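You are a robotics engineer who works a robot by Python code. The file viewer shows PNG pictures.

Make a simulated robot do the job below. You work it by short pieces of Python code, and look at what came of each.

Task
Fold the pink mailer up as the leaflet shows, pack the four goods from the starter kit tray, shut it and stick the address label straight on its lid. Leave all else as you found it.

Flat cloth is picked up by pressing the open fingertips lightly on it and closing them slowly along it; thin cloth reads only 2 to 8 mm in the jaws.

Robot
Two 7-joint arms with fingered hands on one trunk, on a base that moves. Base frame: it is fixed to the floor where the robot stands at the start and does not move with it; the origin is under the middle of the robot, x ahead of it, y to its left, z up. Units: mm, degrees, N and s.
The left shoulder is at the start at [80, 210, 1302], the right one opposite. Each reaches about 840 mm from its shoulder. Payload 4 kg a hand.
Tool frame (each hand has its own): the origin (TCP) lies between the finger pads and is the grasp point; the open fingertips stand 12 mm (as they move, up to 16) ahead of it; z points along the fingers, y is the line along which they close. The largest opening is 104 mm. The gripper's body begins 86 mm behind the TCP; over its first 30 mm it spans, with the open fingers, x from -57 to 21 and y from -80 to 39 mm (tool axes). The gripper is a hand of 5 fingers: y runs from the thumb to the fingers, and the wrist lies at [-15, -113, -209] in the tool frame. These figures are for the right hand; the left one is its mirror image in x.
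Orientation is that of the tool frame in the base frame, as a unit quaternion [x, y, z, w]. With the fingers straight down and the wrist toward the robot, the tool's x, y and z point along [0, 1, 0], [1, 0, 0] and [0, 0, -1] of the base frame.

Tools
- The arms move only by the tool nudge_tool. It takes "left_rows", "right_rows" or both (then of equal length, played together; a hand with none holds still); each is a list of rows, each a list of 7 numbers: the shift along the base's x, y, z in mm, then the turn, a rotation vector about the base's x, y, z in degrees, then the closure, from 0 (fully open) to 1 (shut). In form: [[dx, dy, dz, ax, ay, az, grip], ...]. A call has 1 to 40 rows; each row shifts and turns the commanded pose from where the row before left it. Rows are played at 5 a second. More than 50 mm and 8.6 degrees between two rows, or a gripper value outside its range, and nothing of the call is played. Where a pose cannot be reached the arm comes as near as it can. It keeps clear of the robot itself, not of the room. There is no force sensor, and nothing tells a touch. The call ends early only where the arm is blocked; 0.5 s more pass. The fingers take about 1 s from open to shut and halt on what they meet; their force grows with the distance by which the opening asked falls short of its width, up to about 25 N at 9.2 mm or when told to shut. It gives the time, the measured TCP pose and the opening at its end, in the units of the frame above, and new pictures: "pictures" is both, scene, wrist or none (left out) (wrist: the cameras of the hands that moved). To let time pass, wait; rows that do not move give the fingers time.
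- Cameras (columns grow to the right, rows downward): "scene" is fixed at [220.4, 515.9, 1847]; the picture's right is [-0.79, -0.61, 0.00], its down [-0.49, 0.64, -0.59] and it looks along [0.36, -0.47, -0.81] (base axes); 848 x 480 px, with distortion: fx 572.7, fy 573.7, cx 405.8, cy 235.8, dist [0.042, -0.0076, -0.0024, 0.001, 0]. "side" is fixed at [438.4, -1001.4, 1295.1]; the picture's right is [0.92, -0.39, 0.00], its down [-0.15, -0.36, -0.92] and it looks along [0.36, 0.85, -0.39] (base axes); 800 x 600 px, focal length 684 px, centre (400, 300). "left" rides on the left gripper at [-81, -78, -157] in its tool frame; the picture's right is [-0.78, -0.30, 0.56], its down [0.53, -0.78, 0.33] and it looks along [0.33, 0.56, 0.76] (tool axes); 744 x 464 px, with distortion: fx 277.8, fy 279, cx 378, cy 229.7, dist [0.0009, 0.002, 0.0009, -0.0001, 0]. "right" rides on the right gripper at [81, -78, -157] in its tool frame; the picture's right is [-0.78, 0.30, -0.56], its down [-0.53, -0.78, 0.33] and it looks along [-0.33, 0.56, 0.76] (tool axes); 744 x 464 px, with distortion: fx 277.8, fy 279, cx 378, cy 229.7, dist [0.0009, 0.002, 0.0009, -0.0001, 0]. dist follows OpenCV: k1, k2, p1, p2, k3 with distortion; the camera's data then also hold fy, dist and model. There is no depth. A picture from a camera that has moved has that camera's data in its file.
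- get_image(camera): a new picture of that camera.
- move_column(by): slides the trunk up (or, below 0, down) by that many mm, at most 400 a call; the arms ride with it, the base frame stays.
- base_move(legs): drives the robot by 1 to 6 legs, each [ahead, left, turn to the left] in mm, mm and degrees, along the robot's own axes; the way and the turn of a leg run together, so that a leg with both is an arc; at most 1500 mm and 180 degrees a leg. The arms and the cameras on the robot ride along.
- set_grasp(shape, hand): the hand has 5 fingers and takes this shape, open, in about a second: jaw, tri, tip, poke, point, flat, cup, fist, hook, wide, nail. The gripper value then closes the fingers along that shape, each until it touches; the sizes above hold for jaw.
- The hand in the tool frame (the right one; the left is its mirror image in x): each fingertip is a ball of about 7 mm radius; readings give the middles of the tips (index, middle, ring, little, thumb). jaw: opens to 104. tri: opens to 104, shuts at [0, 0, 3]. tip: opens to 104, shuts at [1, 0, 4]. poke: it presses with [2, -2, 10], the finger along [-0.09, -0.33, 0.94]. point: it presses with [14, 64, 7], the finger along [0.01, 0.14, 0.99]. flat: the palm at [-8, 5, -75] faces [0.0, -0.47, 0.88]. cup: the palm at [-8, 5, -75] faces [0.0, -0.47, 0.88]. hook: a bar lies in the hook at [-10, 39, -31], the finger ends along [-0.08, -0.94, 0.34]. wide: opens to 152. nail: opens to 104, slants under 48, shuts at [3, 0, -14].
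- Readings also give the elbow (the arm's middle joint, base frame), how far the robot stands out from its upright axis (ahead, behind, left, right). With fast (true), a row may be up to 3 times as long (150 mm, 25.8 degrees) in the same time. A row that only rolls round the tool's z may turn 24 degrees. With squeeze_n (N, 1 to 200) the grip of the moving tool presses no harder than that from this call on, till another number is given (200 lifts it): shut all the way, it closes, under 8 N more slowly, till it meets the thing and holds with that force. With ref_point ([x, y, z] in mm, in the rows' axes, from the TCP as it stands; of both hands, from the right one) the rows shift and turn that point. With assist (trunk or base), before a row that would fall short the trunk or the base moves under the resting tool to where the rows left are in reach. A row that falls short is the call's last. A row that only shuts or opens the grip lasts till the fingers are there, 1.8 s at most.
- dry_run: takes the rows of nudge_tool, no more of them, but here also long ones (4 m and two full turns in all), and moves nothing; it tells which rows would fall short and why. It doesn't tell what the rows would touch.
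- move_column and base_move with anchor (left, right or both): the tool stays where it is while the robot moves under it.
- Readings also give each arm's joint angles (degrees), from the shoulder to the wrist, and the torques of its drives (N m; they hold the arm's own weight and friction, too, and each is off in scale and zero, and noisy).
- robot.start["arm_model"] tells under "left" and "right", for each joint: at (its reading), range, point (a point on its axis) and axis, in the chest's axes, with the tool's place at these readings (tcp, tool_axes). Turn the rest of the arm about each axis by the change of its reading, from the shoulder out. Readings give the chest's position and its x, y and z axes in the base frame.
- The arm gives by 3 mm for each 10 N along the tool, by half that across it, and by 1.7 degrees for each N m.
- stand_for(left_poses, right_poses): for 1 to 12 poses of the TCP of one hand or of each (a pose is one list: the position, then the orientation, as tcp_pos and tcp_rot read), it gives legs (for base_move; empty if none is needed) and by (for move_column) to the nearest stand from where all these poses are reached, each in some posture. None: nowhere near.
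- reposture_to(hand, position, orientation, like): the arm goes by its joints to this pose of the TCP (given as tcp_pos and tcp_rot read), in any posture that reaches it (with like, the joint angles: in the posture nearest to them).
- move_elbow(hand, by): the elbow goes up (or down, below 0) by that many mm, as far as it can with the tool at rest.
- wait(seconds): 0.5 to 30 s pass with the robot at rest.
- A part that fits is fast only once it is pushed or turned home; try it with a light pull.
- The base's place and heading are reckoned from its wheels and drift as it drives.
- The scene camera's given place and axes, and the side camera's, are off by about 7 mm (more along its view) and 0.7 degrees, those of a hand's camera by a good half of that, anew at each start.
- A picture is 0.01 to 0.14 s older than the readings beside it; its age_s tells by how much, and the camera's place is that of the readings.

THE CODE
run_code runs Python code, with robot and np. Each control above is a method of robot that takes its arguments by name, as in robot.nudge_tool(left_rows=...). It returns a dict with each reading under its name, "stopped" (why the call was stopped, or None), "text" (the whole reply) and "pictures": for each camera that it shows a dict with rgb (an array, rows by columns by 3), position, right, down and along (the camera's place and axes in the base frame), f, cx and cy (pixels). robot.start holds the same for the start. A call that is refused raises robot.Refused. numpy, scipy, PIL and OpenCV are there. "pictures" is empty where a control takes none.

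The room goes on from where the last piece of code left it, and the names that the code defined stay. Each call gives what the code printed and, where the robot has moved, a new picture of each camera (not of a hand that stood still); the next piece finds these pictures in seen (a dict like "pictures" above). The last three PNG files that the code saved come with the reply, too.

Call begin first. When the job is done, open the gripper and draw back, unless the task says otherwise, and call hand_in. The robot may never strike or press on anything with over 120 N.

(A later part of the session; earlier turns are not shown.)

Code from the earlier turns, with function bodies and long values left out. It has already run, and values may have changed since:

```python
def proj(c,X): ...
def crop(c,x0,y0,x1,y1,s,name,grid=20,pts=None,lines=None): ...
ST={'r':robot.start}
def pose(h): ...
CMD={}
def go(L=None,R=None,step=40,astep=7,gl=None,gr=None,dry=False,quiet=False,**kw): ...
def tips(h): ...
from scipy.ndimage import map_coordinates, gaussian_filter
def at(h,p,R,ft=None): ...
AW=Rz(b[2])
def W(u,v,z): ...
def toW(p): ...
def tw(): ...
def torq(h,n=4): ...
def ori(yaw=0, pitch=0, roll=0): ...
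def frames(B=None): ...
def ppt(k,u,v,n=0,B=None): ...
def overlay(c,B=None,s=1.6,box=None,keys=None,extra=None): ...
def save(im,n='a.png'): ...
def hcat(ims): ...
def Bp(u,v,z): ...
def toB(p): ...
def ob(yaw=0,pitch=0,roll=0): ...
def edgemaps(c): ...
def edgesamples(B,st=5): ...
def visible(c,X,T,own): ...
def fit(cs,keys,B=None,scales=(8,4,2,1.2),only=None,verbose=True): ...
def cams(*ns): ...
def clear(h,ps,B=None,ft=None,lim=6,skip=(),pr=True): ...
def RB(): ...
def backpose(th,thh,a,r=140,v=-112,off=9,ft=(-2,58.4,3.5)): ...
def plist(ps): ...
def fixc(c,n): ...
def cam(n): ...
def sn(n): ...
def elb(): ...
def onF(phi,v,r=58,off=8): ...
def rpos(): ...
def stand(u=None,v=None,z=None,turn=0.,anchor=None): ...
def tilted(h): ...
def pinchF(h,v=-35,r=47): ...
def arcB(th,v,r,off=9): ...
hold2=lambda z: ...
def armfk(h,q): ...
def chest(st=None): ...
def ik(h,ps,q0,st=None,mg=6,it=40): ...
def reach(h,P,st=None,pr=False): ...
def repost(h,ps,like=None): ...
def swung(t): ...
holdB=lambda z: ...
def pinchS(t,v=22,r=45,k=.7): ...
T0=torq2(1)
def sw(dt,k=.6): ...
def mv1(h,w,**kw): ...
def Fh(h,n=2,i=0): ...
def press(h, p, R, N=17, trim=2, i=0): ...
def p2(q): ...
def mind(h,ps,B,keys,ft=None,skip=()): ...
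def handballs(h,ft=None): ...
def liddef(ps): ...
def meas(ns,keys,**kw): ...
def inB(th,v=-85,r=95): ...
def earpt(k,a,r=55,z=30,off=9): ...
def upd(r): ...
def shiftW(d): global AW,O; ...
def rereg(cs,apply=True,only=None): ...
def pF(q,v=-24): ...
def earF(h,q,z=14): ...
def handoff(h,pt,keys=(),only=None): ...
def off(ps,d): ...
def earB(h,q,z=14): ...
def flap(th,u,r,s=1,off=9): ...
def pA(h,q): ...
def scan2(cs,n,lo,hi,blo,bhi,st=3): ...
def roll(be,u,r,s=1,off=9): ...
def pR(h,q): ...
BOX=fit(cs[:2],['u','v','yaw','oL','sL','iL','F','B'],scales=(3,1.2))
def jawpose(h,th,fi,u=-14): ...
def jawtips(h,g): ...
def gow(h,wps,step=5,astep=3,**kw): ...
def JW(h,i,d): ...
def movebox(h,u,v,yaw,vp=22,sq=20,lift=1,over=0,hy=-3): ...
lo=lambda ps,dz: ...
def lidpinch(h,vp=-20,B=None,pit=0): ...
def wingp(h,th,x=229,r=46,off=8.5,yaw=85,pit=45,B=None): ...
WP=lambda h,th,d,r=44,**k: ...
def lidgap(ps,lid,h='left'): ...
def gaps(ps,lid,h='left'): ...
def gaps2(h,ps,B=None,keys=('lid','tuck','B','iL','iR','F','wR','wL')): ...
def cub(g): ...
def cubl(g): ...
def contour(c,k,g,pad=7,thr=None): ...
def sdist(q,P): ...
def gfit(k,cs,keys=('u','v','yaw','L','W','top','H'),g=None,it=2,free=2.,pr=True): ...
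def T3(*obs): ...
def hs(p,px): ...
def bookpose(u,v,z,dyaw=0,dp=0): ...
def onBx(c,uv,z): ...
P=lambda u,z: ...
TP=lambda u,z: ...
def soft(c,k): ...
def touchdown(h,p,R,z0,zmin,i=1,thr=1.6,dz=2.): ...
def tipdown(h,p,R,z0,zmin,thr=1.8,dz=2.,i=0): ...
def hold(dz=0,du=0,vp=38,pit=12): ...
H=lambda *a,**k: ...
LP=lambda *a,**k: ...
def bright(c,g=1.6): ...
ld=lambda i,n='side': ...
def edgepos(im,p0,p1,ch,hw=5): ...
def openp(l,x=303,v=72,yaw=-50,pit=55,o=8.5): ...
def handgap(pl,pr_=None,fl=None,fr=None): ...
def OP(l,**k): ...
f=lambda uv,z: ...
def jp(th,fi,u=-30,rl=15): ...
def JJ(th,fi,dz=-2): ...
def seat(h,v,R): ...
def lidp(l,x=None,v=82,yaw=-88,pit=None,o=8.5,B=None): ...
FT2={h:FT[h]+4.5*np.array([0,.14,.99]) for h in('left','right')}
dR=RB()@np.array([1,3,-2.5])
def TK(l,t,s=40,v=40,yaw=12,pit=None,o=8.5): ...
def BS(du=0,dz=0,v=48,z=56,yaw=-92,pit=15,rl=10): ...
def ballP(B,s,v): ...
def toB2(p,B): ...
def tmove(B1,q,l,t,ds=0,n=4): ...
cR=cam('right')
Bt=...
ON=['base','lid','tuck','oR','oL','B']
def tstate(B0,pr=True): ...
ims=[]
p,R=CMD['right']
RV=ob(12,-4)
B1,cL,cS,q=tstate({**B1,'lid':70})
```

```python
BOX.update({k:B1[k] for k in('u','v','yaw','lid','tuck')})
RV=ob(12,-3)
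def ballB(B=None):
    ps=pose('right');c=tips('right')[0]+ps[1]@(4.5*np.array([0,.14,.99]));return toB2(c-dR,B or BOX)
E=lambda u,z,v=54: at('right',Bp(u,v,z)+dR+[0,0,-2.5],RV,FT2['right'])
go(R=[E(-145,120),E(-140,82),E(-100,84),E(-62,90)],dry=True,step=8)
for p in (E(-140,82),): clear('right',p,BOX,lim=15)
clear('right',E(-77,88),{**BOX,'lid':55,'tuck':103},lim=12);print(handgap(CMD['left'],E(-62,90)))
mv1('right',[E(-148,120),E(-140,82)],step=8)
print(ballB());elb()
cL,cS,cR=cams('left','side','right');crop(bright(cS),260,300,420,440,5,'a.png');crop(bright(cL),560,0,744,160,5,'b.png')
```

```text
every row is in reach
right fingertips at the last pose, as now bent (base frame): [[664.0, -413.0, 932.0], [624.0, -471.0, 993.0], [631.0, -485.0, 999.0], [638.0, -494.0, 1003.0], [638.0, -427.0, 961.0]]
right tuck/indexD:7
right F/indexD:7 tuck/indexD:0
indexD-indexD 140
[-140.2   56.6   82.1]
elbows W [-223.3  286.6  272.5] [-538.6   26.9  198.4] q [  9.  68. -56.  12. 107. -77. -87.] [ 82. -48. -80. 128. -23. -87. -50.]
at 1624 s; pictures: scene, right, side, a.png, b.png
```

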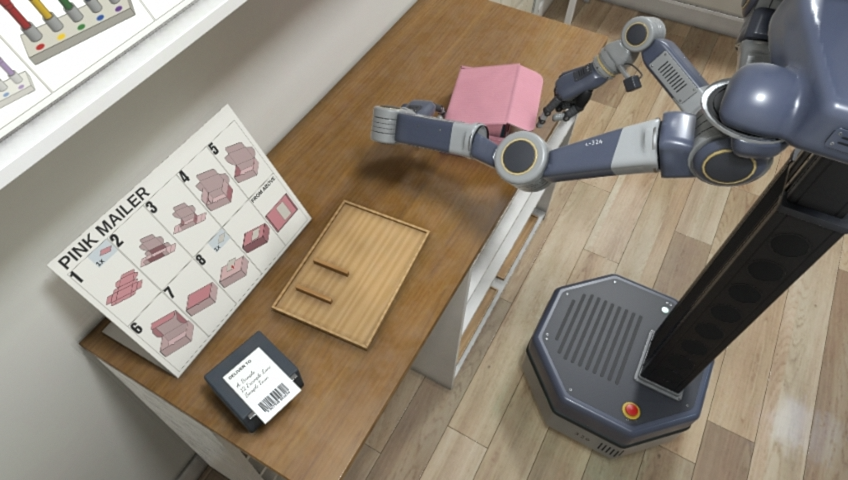

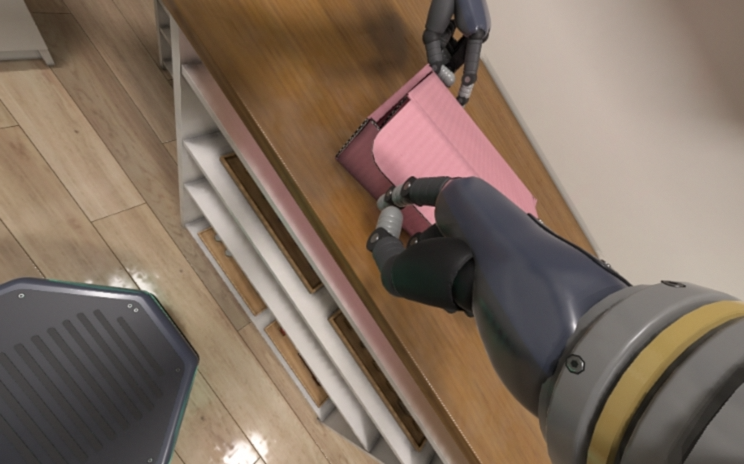

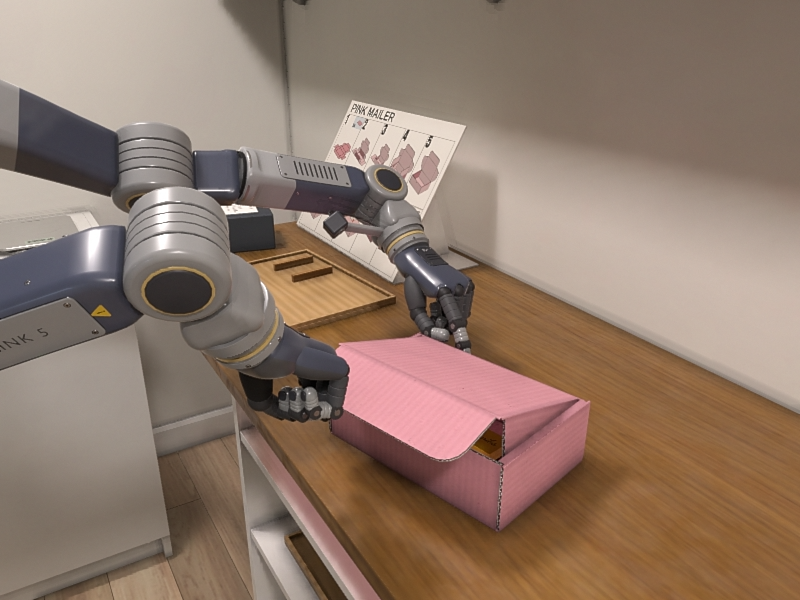

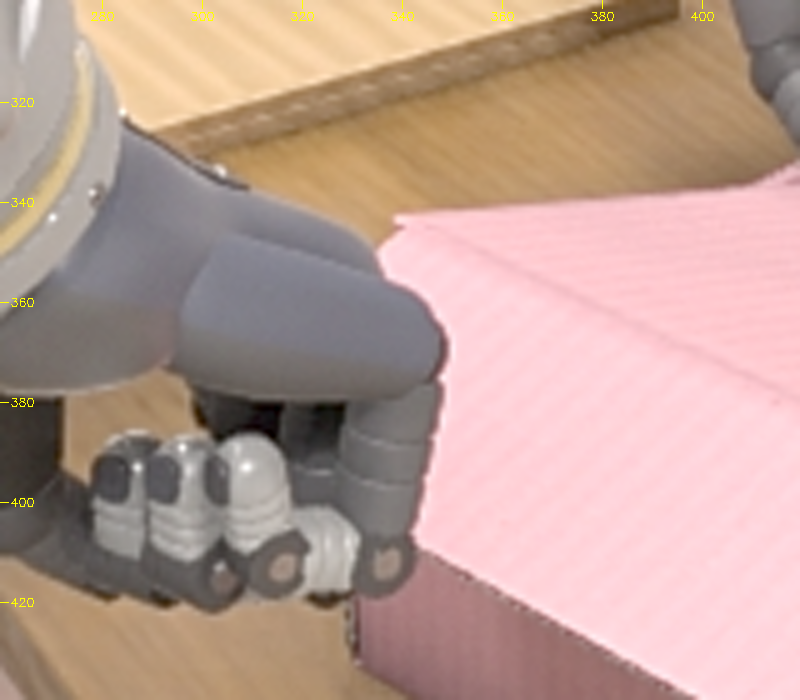

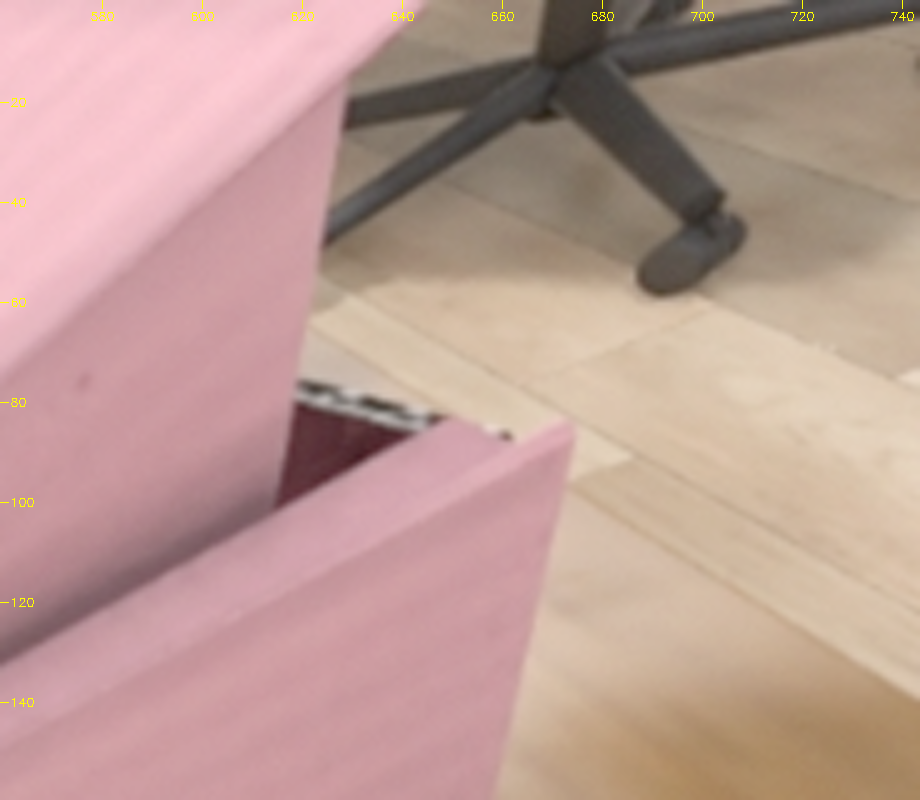

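```python
T0['right']=torq('right',1);ims=[]
for (u,z),(l,t) in (((-118,83),(68,55)),((-100,85),(61,75))):
    mv1('right',E(u,z),step=2.5)
    B1,cL,cS,q=tstate({**B1,'lid':l,'tuck':t});print(ballB(B1),Fh('right',1))
    ims.append(overlay(bright(cS),B1,s=2,box=(290,270,620,540),keys=['lid','tuck']))
save(hcat(ims),'a.png')
```

```text
{'u': -7.0, 'v': -36.7, 'yaw': 14.0, 'lid': 68.3, 'tuck': 58.0} med 0.48 [329]
  finger in tuck frame [80.4 54.1 -2.9] tip [-111.4    0.    89.3] defl [14.5, 61.4, 0.1] [ 1.1 -0.3 -1.8] [-1.3  1.2 -1.2]
[-125.9   54.1   82.5] [ 4.4  1.6 -0.8]
{'u': -6.4, 'v': -36.8, 'yaw': 14.0, 'lid': 62.1, 'tuck': 74.7} med 0.45 [339]
  finger in tuck frame [78.8 54.9  1.1] tip [-96.9   0.   94.5] defl [14.0, 62.8, 0.0] [ 0.1 -0.6 -0.7] [-3.6  0.5 -0.6]
[-106.    54.9   83.4] [ 4.4  1.1 -0.7]
at 1630 s; pictures: scene, right, left, side, a.png
```

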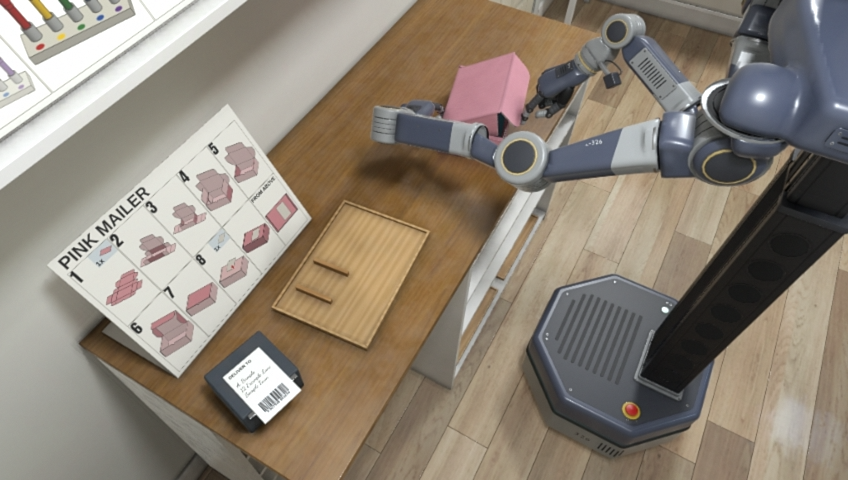

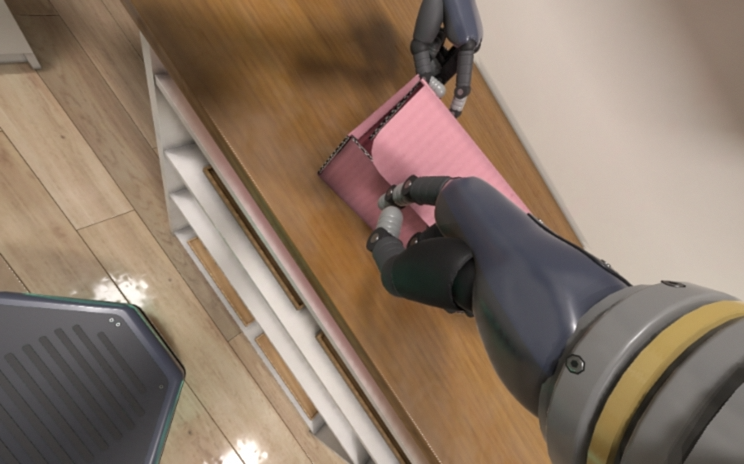

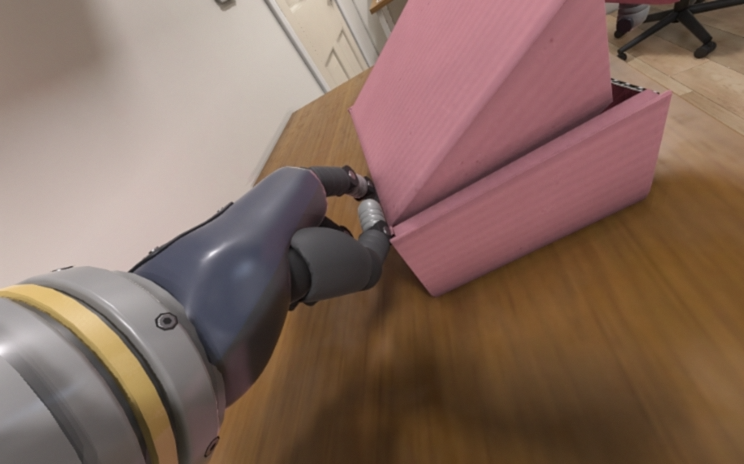

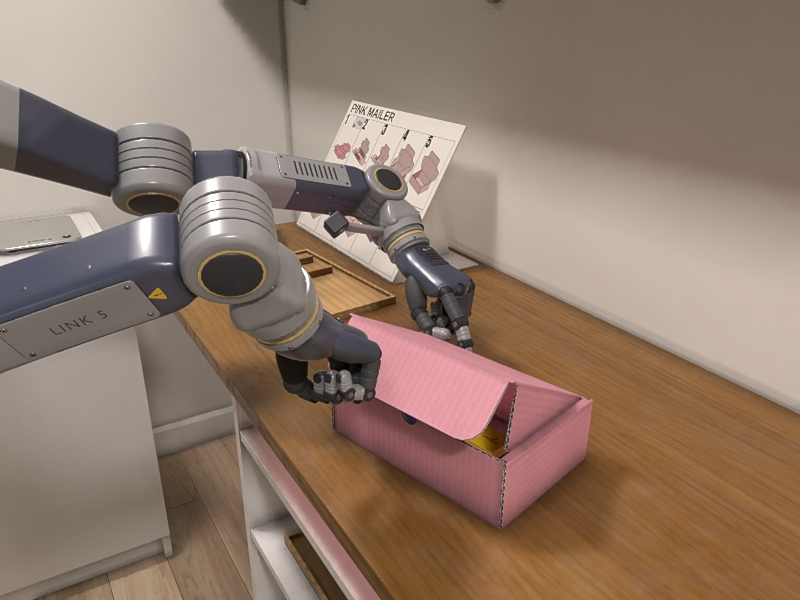

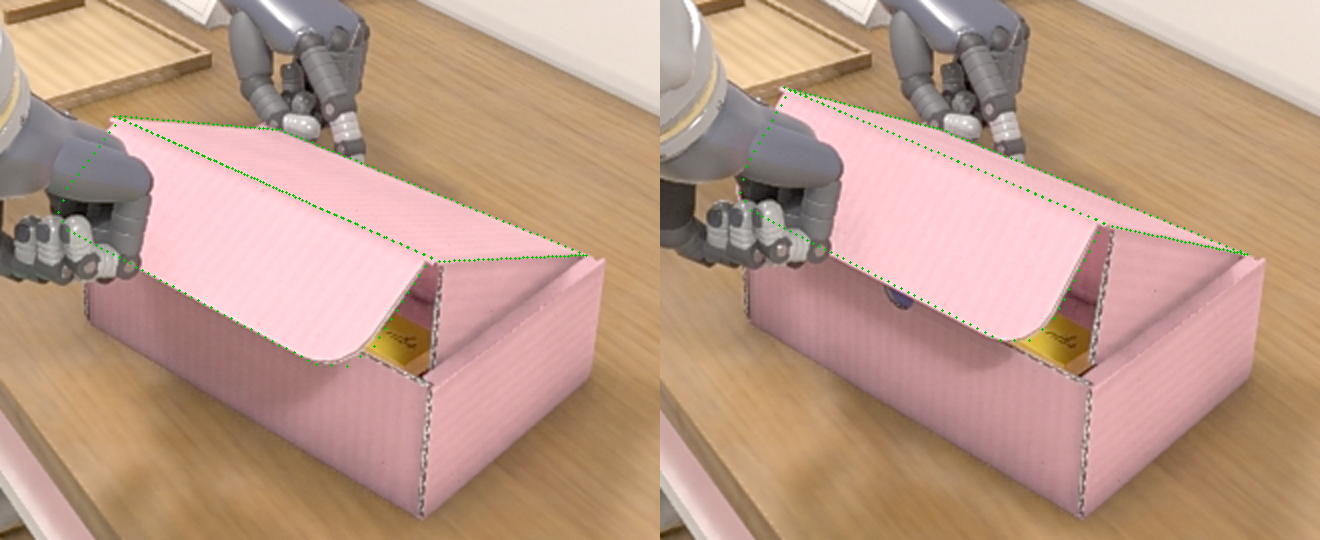

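```python
ims=[]
for (u,z),(l,t) in (((-86,87),(57,88)),((-74,87),(56,100))):
    mv1('right',E(u,z),step=2.5)
    B1,cL,cS,q=tstate({**B1,'lid':l,'tuck':t});print(ballB(B1),Fh('right',1))
    ims.append(overlay(bright(cS),B1,s=2,box=(290,270,620,540),keys=['lid','tuck']))
save(hcat(ims),'a.png')
```

```text
{'u': -6.1, 'v': -36.2, 'yaw': 14.0, 'lid': 56.9, 'tuck': 88.3} med 0.42 [269]
  finger in tuck frame [78.5 54.9 -0.1] tip [-83.    0.   99.3] defl [14.2, 63.8, -0.5] [-0.2 -0.6 -3. ] [-3.6  0.2 -0.7]
[-91.1  54.9  88. ] [ 2.7  0.9 -0.1]
{'u': -6.2, 'v': -36.9, 'yaw': 14.1, 'lid': 55.2, 'tuck': 94.4} med 0.39 [269]
  finger in tuck frame [78.6 55.1  4.5] tip [-76.4  -0.  100.3] defl [14.0, 63.1, 0.0] [ 0.1 -0.3 -1.4] [-3.4  0.1 -0.5]
[-79.7  55.1  86. ] [ 3.2  1.2 -0.1]
at 1634 s; pictures: scene, right, left, side, a.png
```

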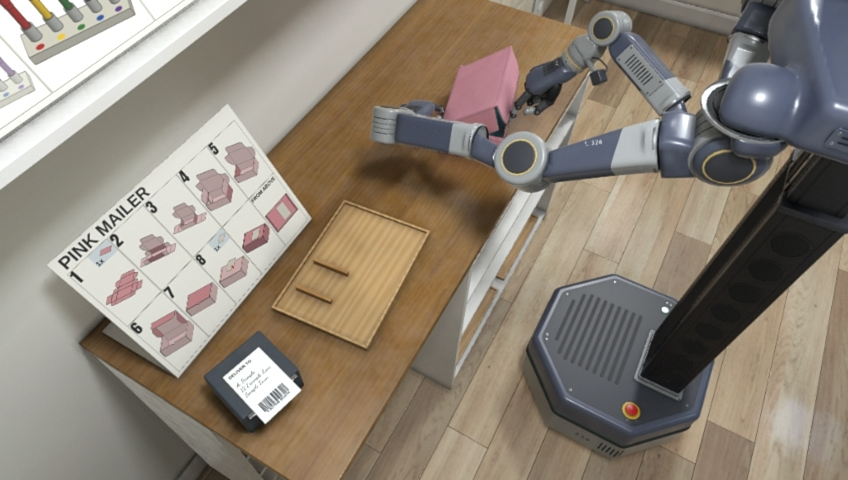

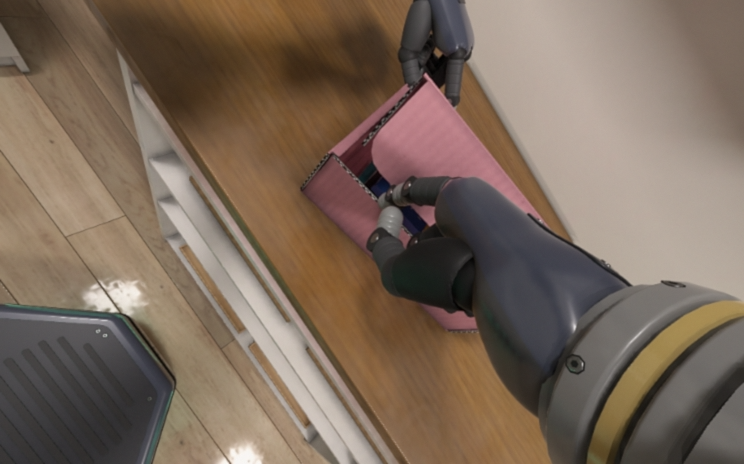

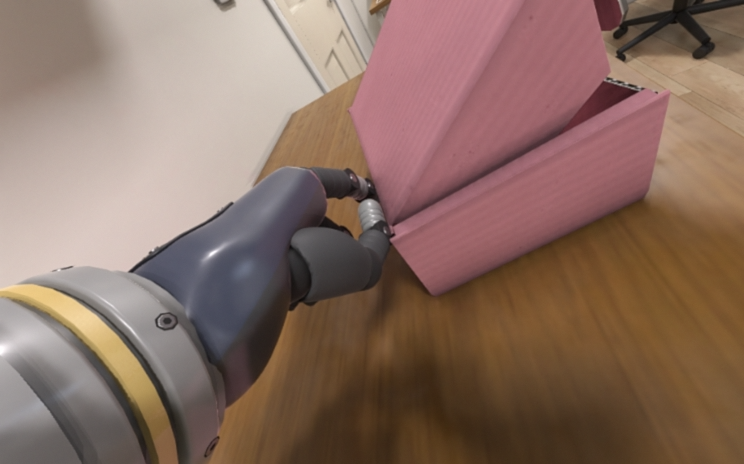

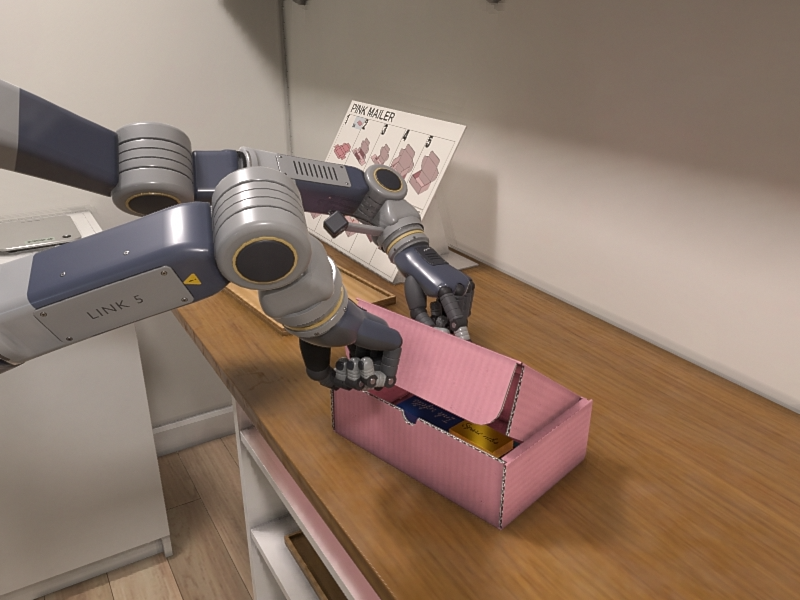

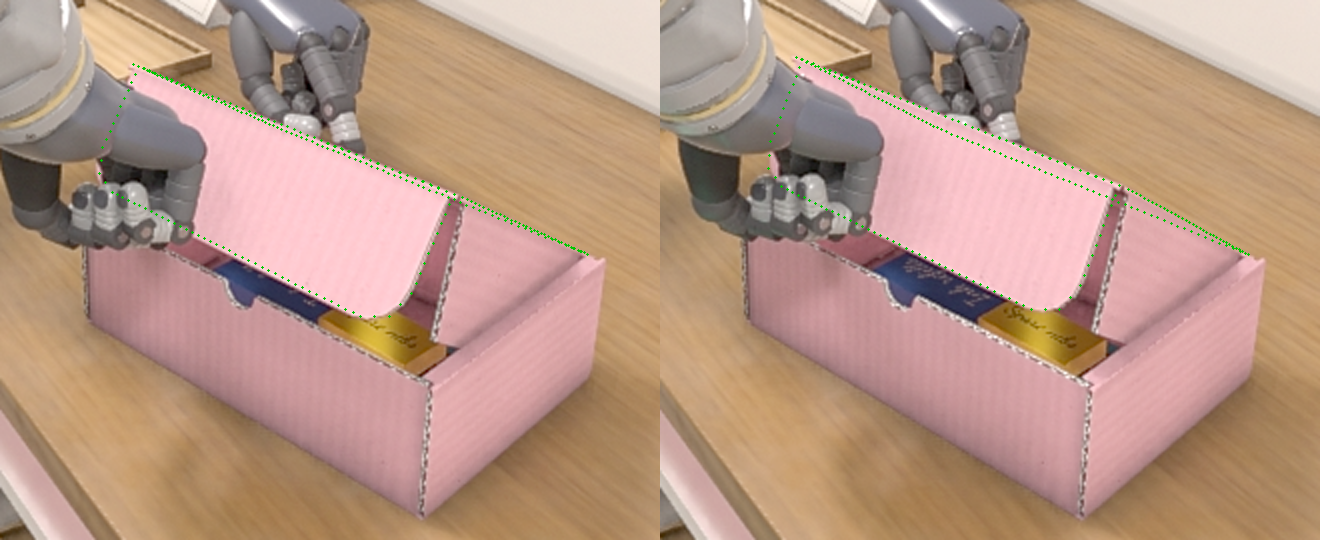

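```python
mv1('right',E(-69,88),step=2.5)
B1,cL,cS,q=tstate({**B1,'lid':54,'tuck':103});print(ballB(B1))
mv1('right',[E(-100,88),E(-125,90),E(-150,110)],step=4)
B1,cL,cS,q=tstate({**B1,'lid':58,'tuck':76})
cR,cC=cams('right','scene')
BR=fit([cR],['u','v','yaw','z','lid','tuck'],B=B1,scales=(6,3,1.2));BC=fit([cC],['u','v','lid','tuck'],B=B1,scales=(6,3,1.2))
save(overlay(bright(cS),B1,s=3,box=(290,270,620,540),keys=['lid','tuck']),'a.png');crop(bright(cR),290,50,560,320,3.5,'b.png')
```

```text
{'u': -6.3, 'v': -37.0, 'yaw': 14.1, 'lid': 53.9, 'tuck': 98.0} med 0.40 [270]
  finger in tuck frame [80.  54.3  5. ] tip [-72.2  -0.  101.6] defl [12.8, 62.3, 0.7] [ 0.2 -0.7 -0.7] [-3.2  0.6 -0.6]
[-75.2  54.3  85.8]
{'u': -9.3, 'v': -37.6, 'yaw': 14.8, 'lid': 57.9, 'tuck': 81.8} med 0.44 [315]
  finger in tuck frame [ 99.   57.4 -51.8] tip [-89.2   0.  101.1] defl [14.0, 63.1, -0.6] [-0.7 -1.6 -0.7] [ 0.5  1.2 -0.8]
{'u': -12.2, 'v': -29.9, 'yaw': 15.2, 'z': -3.7, 'lid': 62.1, 'tuck': 76.4} med 0.36 [317]
{'u': -1.2, 'v': -59.4, 'lid': 77.9, 'tuck': 66.3} med 1.04 [312]
at 1641 s; pictures: scene, right, left, side, a.png, b.png
```

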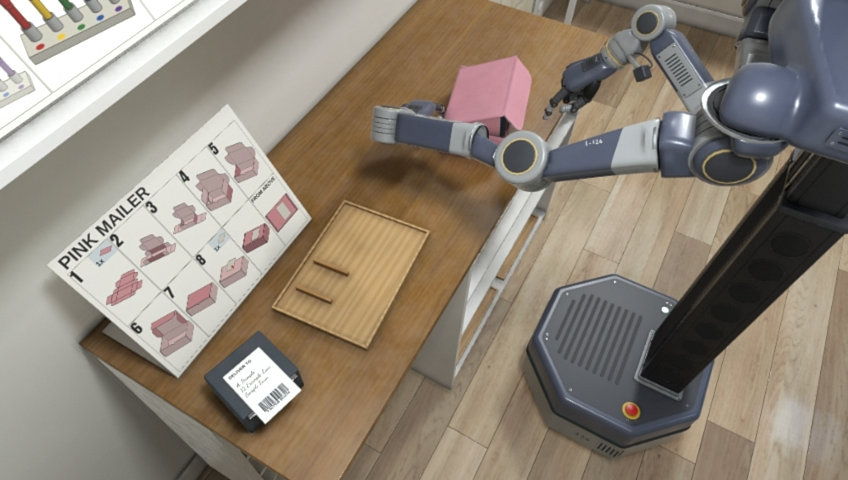

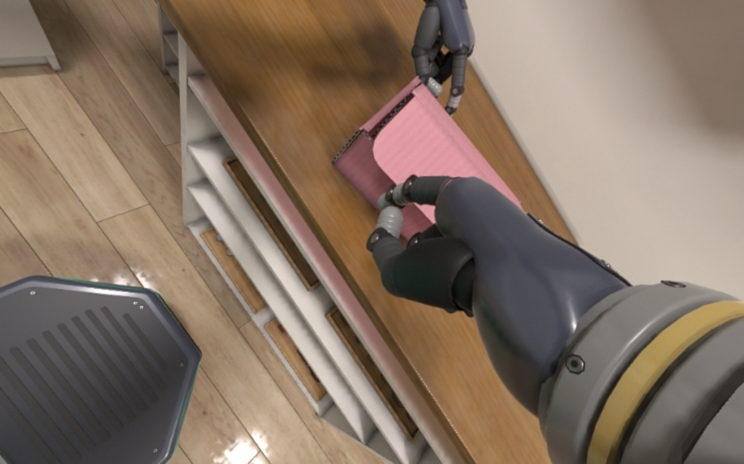

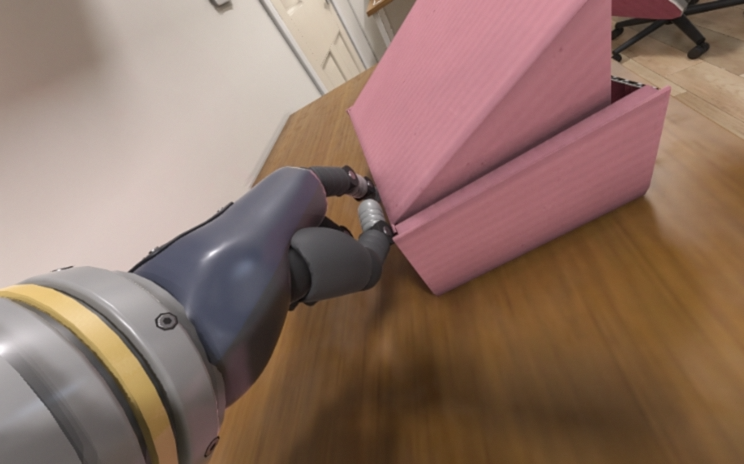

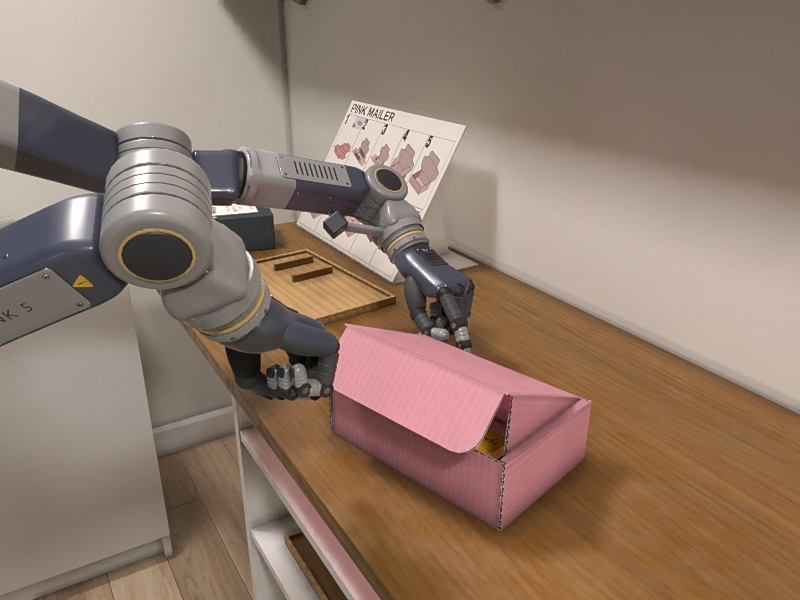

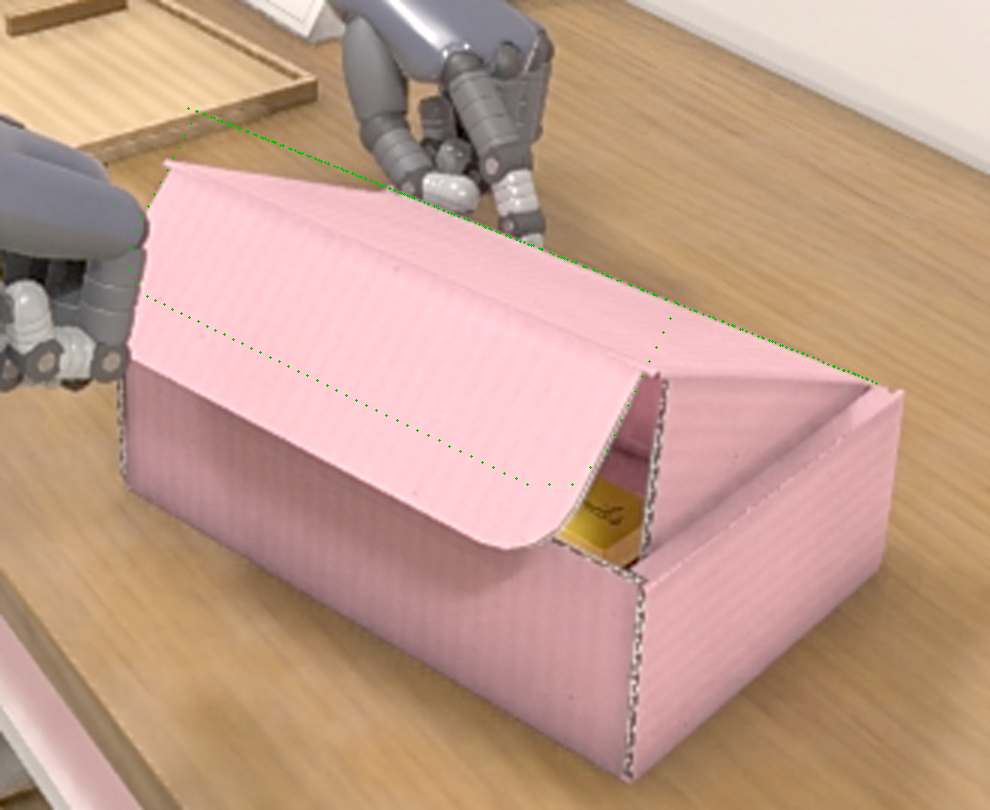

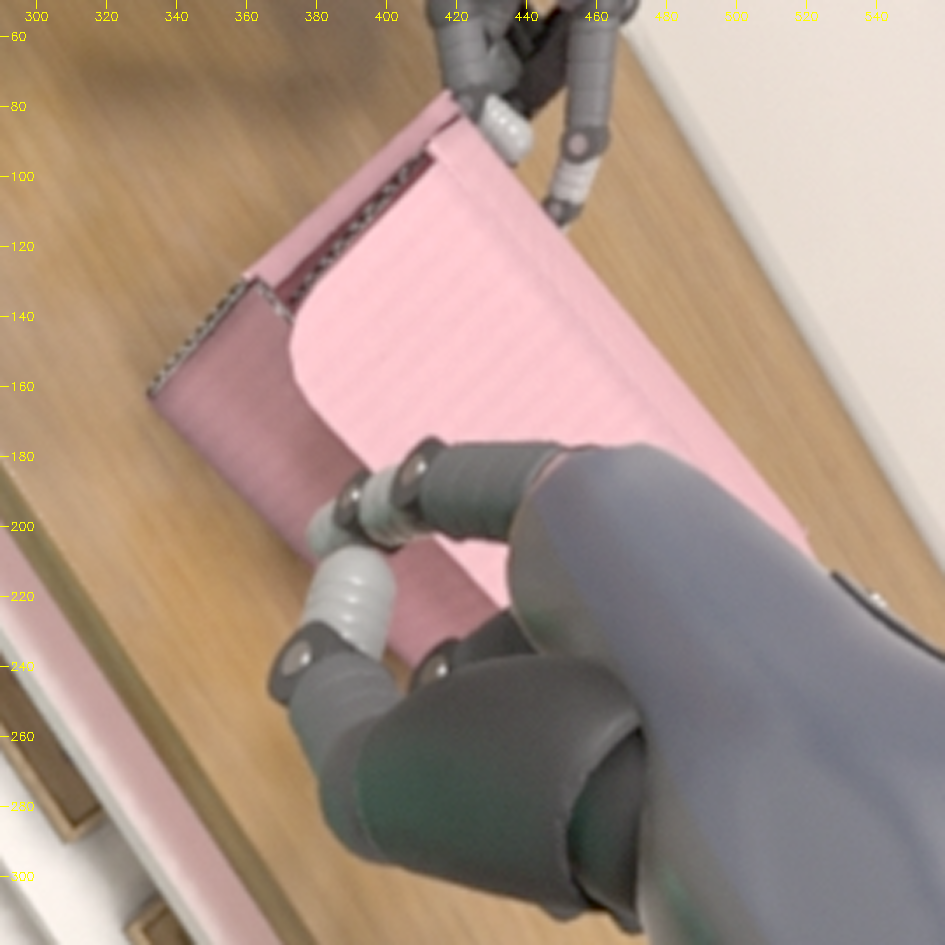

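```python
def cost(c,B,only=('lid','tuck','wR')):
    S=[s for s in edgesamples(B) if s[0] in only];own=np.array([s[0] for s in S]);Pl=np.c_[np.array([s[1] for s in S]),np.zeros(len(S))];T=frames(B);X=np.zeros((len(S),3))
    for k in set(own): m=own==k;X[m]=Pl[m]@T[k][0].T+T[k][1]
    dt,near=edgemaps(c);ok=visible(c,X,T,own);q=proj(c,X[ok])
    return np.minimum(map_coordinates(dt,q.T[::-1],order=1,mode='nearest'),2.5).mean()
ON=['base','lid','tuck','oR','oL','B','wR']
def tstate(B0,pr=True,dl=range(-10,11,2),dt_=range(-15,16,3)):
    cL,cS=cams('left','side');Bb=fit([cS],['u','v','yaw'],B=B0,scales=(4,2,1.2),verbose=False,only=['base','oR','F'])
    l,t=min(((Bb['lid']+a,Bb['tuck']+b) for a in dl for b in dt_),key=lambda x:cost(cS,{**Bb,'lid':x[0],'tuck':x[1]}))
    B1=fit([cS],['u','v','yaw','lid','tuck'],B={**Bb,'lid':l,'tuck':t},scales=(2,1.2),verbose=pr,only=ON)
    R,t=frames(B1)['tuck'];ps=pose('right');c=tips('right')[0]+ps[1]@(4.5*np.array([0,.14,.99]));q=((c-dR)-t)@R-[287,0,0]
    if pr: print('  finger in tuck frame',q.round(1),'tip',toB2(ppt('tuck',351.6,0,B=B1),B1).round(1),'ball',ballB(B1).round(1),'defl',ST['r']['right_fingertips'][0])
    return B1,cL,cS,q
B1,cL,cS,q=tstate({**B1,'lid':66,'tuck':70})
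BOX.update({k:B1[k] for k in('u','v','yaw','lid','tuck')})
TF=lambda l,t,s=34,o=8.5: off(TK(l,t,s=s,v=52,pit=50,o=o),np.zeros(3))
l0,t0=B1['lid'],B1['tuck']
w=[TF(l0,t0,o=45),TF(l0,t0,o=14)]
for p in w+[TF(l0,t0)]: clear('right',p,BOX,lim=10)
for l,t in((60,105),(70,102)): clear('right',TF(l,t),{**BOX,'lid':l,'tuck':t},lim=10)
go(R=w+[TF(66,88),TF(60,92),TF(60,110),TF(70,105)],dry=True,step=8)
save(overlay(bright(cS),B1,s=3,box=(290,270,620,540),keys=['lid','tuck','wR']),'a.png')
```

```text
{'u': -9.6, 'v': -37.0, 'yaw': 14.3, 'lid': 66.1, 'tuck': 74.0} med 0.58 [363]
  finger in tuck frame [ 79.   55.2 -56.9] tip [-98.7  -0.   82.9] ball [-151.3   55.2  109. ] defl [14.0, 63.1, -0.6]
right clear
right tuck/indexD:8
right tuck/indexD:3
right tuck/indexD:3
right tuck/indexD:3
right hand would fall short: row 8 (row 8: joint 3 at its end (1 is at the shoulder); short by 6.0 mm and 5.0 degrees; another posture of the arm reaches the last pose; with assist the robot looks for a place from which the rows are in reach)
right fingertips at the last pose, as now bent (base frame): [[655.0, -418.0, 932.0], [597.0, -489.0, 915.0], [600.0, -505.0, 916.0], [605.0, -517.0, 919.0], [619.0, -439.0, 925.0]]
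at 1641 s; pictures: scene, side, a.png
```

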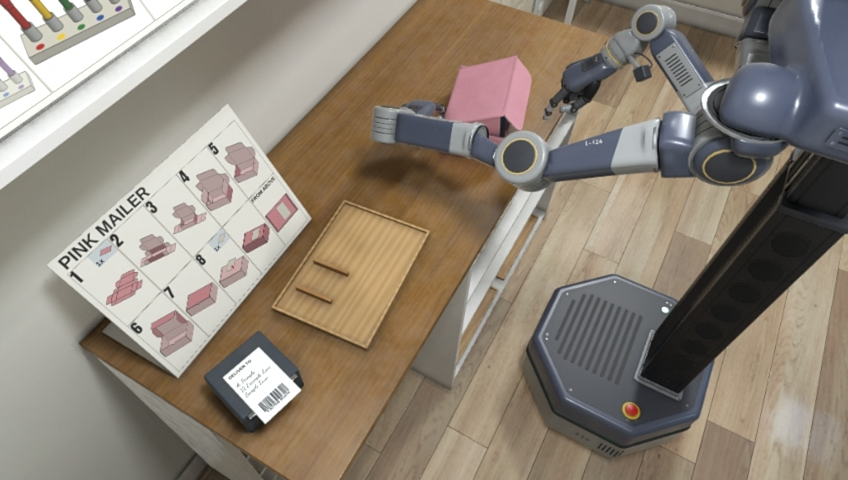

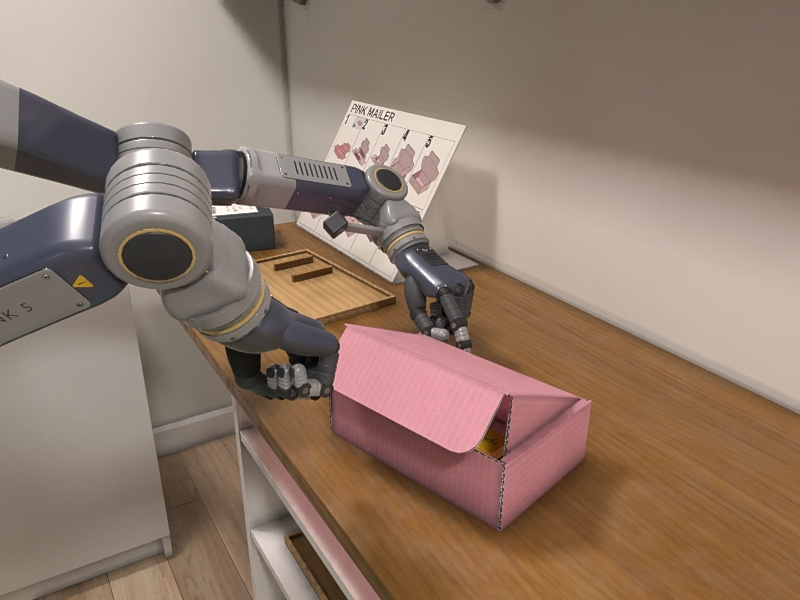

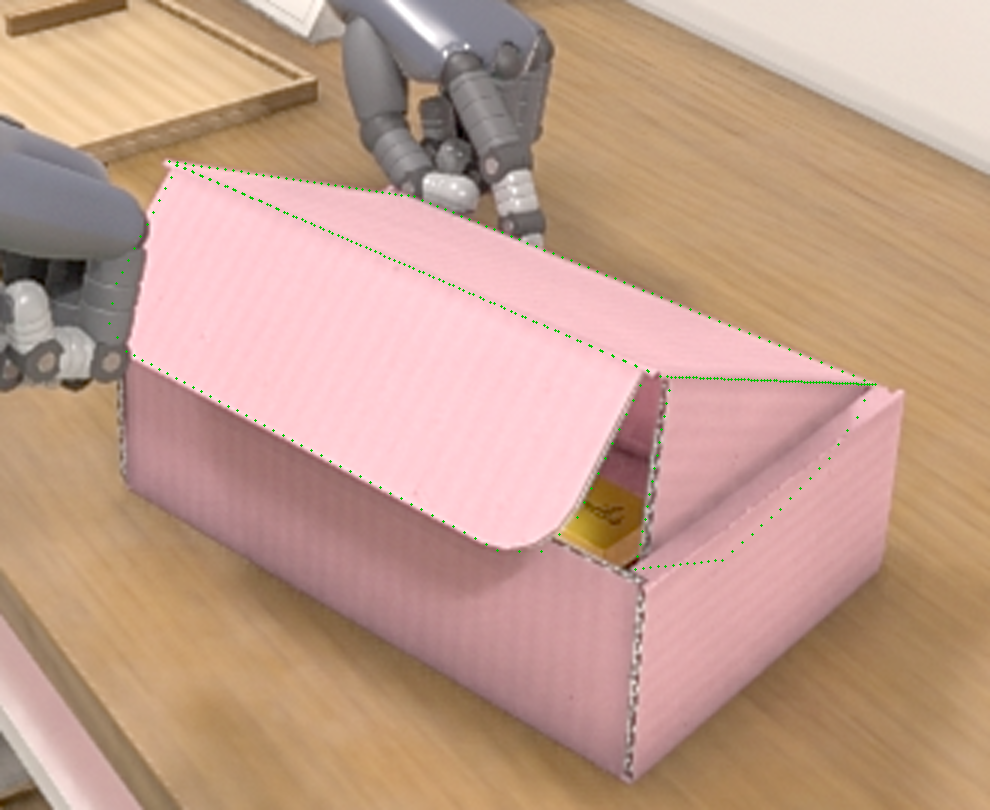

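```python
pS=(W(-270,-190,230),ori(25,15))
mv1('right',[(CMD['right'][0]+AW@np.array([-20,-30,30]),CMD['right'][1]),pS],step=25);elb()
for s in ([62,41,-64,107,64,-72,-24],):
    print(ik('right',pS,np.array(s,float),None))
    for p in (w[0],TF(60,110),TF(70,105)): print(ik('right',p,np.array(s,float),None))
print([j['range'] for j in robot.start['arm_model']['right']['joints']] if 'joints' in robot.start['arm_model']['right'] else robot.start['arm_model']['right'].keys())
```

```text
right hand would fall short: row 4, 5, 6, 7, 8 (row 4: the arm would meet the robot's body; short by 13.0 mm and 2.0 degrees; the last pose is in reach with the trunk moved by -100.0 mm; with assist the robot looks for a place from which the rows are in reach)
right fingertips at the last pose, as now bent (base frame): [[556.0, -586.0, 1088.0], [501.0, -652.0, 1125.0], [506.0, -667.0, 1130.0], [512.0, -678.0, 1134.0], [522.0, -604.0, 1106.0]]
Traceback (most recent call last):
  File "code246", line 2, in <module>
    mv1('right',[(CMD['right'][0]+AW@np.array([-20,-30,30]),CMD['right'][1]),pS],step=25);elb()
    ~~~^^^^^^^^^^^^^^^^^^^^^^^^^^^^^^^^^^^^^^^^^^^^^^^^^^^^^^^^^^^^^^^^^^^^^^^^^^^^^^^^^^
  File "code51", line 3, in mv1
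    def mv1(h,w,**kw): mv(**{'L' if h=='left' else 'R':w},**kw)
                       ~~^^^^^^^^^^^^^^^^^^^^^^^^^^^^^^^^^^^^^^
  File "code25", line 9, in mv
    print(t[:900]);raise Halt('not in reach')
                   ^^^^^^^^^^^^^^^^^^^^^^^^^^
Halt: not in reach
at 1641 s; pictures: scene, side
```

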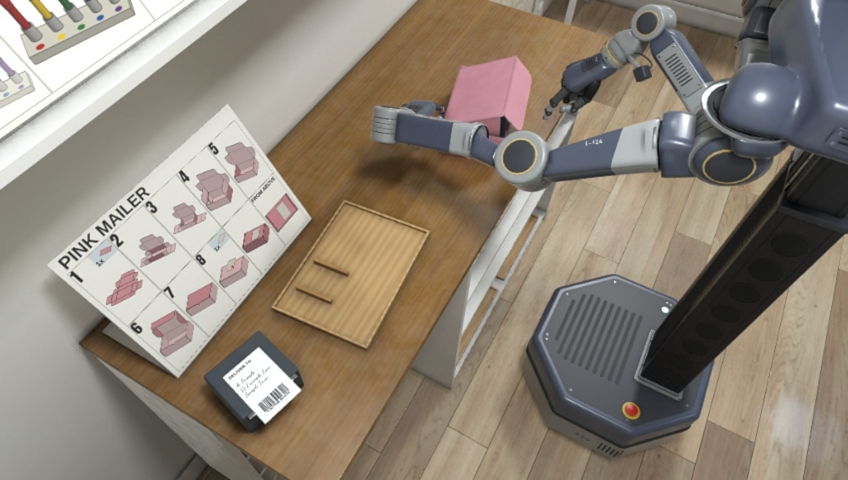

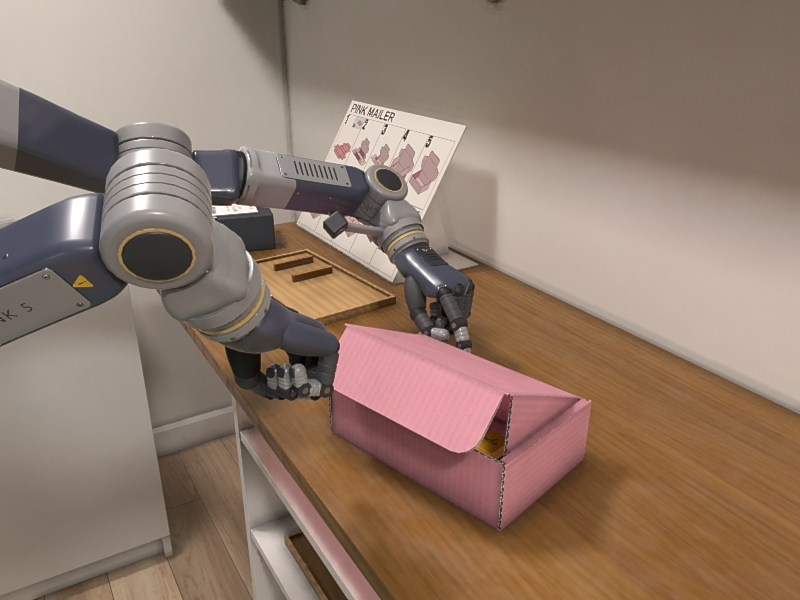

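```python
am=robot.start['arm_model']['right'];print({k:(v if k!='joints' else [j['range'] for j in v]) for k,v in am.items()} if isinstance(am,dict) else am)
print(toW(CMD['right'][0]))
s=np.array([62,41,-64,107,64,-72,-24.])
for p in (w[0],TF(60,110),TF(70,105)): print([np.round(x) for x in ik('right',p,s,None)])
for P_ in ((-200,-120,200),(-170,-200,240),(-150,-250,230),(-120,-300,230)):
    print(P_,go(R=[(CMD['right'][0]+[0,0,40],CMD['right'][1]),(W(*P_),ori(28,15))],dry=True,step=25)[:0])
```

```text
{'at': [85.44, 61.69, -45.4, 85.01, 64.95, -90.76, -20.52], 'range': [[-107.0, 107.0], [-66.0, 124.0], [-147.0, 147.0], [2.0, 147.0], [-164.0, 164.0], [-115.0, 115.0], [-172.0, 172.0]], 'point': [[77.6, -209.9, 70.2], [77.7, -209.9, 0.2], [84.1, -288.9, -42.4], [84.3, -467.7, -154.3], [155.1, -484.3, -88.5], [305.7, -555.8, 29.0], [348.0, -555.8, -26.8]], 'axis': [[0.0017, -0.0001, -1.0], [-0.9968, -0.0795, -0.0017], [0.0708, -0.8777, -0.474], [-0.6742, -0.3924, 0.6257], [0.7385, -0.3505, 0.576], [-0.2794, -0.9366, -0.2116], [0.6038, -0.0001, -0.7972]], 'slides': [False, False, False, False, False, False, False], 'tcp': [419.7, -540.9, -180.0], 'tool_axes': [[0.0, 1.0, -0.0001], [1.0, 0.0, 0.0025], [0.0025, -0.0001, -1.0]]}
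[-220.4  -60.3  113. ]
[array([  68.,  -50.,  -31.,  114.,   71.,  -65., -110.]), np.float64(0.0), array([-591.,   26.,  216.])]
[array([  67.,  -39.,  -41.,  105.,   72.,  -53., -107.]), np.float64(0.0), array([-582.,  -12.,  175.])]
[array([  67.,  -40.,  -38.,  101.,   76.,  -55., -113.]), np.float64(0.0), array([-580.,   -9.,  176.])]
right hand would fall short: row 6 (row 6: joint 1, 2 at its end (1 is at the shoulder); short by 17.0 mm and 4.0 degrees; another posture of the arm reaches the last pose; with assist the robot looks for a place from which the rows are in reach)
right fingertips at the last pose, as now bent (base frame): [[611.0, -503.0, 1058.0], [560.0, -572.0, 1095.0], [566.0, -587.0, 1100.0], [572.0, -597.0, 1104.0], [579.0, -523.0, 1076.0]]
(-200, -120, 200) 
right hand would fall short: row 5, 6, 7, 8, 9 (row 5: joint 1, 2 at its end (1 is at the shoulder); short by 18.0 mm and 2.0 degrees; another posture of the arm reaches the last pose; with assist the robot looks for a place from which the rows are in reach)
right fingertips at the last pose, as now bent (base frame): [[654.0, -578.0, 1098.0], [603.0, -647.0, 1135.0], [608.0, -662.0, 1140.0], [615.0, -672.0, 1143.0], [621.0, -598.0, 1116.0]]
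(-170, -200, 240) 
right hand would fall short: row 5, 6, 7, 8, 9, 10, 11 (row 5: joint 1, 2 at its end (1 is at the shoulder); short by 18.0 mm and 1.0 degrees; another posture of the arm reaches the last pose; with assist the robot looks for a place from which the rows are in reach)
right fingertips at the last pose, as now bent (base frame): [[682.0, -624.0, 1088.0], [630.0, -693.0, 1125.0], [636.0, -708.0, 1130.0], [642.0, -718.0, 1134.0], [649.0, -644.0, 1106.0]]
(-150, -250, 230) 
right hand would fall short: row 5, 6, 7, 8, 9, 10, 11, 12, 13 (row 5: joint 1, 2 at its end (1 is at the shoulder); short by 20.0 mm and 1.0 degrees; another posture of the arm reaches the last pose; with assist the robot looks for a place from which the rows are in reach)
right fingertips at the last pose, as now bent (base frame): [[719.0, -669.0, 1088.0], [668.0, -738.0, 1125.0], [673.0, -752.0, 1130.0], [680.0, -763.0, 1134.0], [687.0, -689.0, 1106.0]]
(-120, -300, 230)
at 1641 s; pictures: scene, side
```

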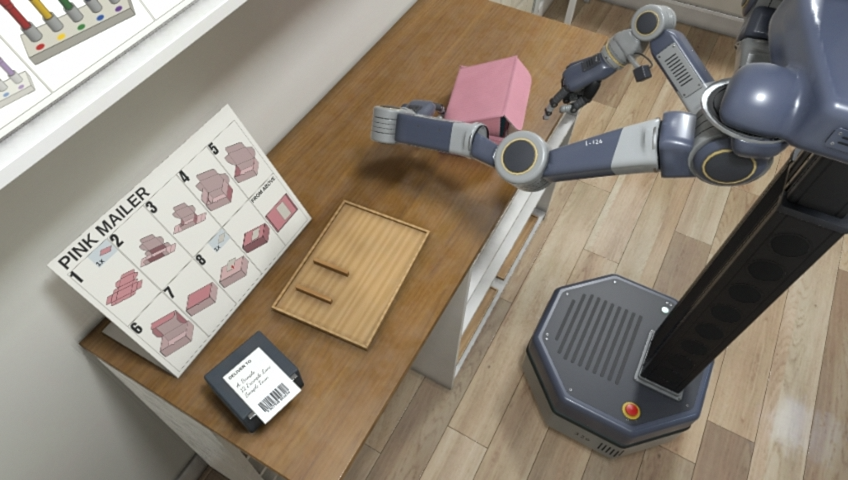

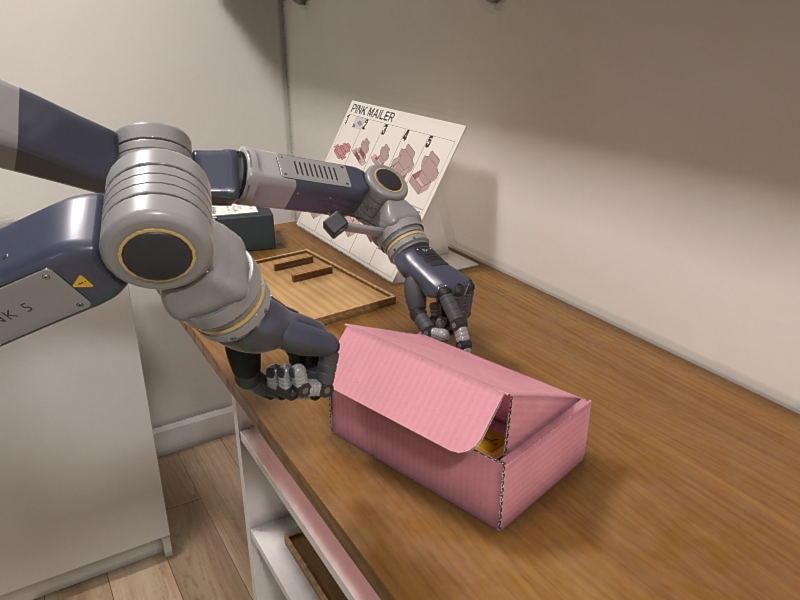

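```python
TF=lambda l,t,s=34,o=8.5,pit=12: TK(l,t,s=s,v=52,pit=pit,o=o)
w=[TF(l0,t0,o=40),TF(l0,t0,o=15)]
for p in w+[TF(l0,t0)]: clear('right',p,BOX,lim=10)
for l,t in((60,105),(70,102)): clear('right',TF(l,t),{**BOX,'lid':l,'tuck':t},lim=10)
t_=go(R=w+[TF(66,88),TF(60,92),TF(60,115),TF(72,108)],dry=True,step=8)
if t_.startswith('every'):
    mv1('right',w,step=8);T0['right']=torq('right',1);B1,cL,cS,q=tstate(B1);elb()
```

```text
right clear
right tuck/indexD:8
right tuck/indexD:2
right tuck/indexD:1
right tuck/indexD:1
every row is in reach
right fingertips at the last pose, as now bent (base frame): [[659.0, -416.0, 928.0], [607.0, -483.0, 969.0], [612.0, -497.0, 975.0], [619.0, -507.0, 979.0], [626.0, -435.0, 948.0]]
{'u': -9.6, 'v': -37.0, 'yaw': 14.4, 'lid': 66.2, 'tuck': 73.9} med 0.54 [341]
  finger in tuck frame [ 32.6  55.5 -15.1] tip [-98.8   0.   82.7] ball [-89.5  55.5 116.9] defl [14.0, 63.1, -0.6]
elbows W [-222.8  287.6  275.5] [-537.7   21.8  193.9] q [  9.  68. -56.  12. 107. -77. -87.] [ 83. -46. -76. 126.  -7. -76. -54.]
at 1644 s; pictures: scene, right, side
```

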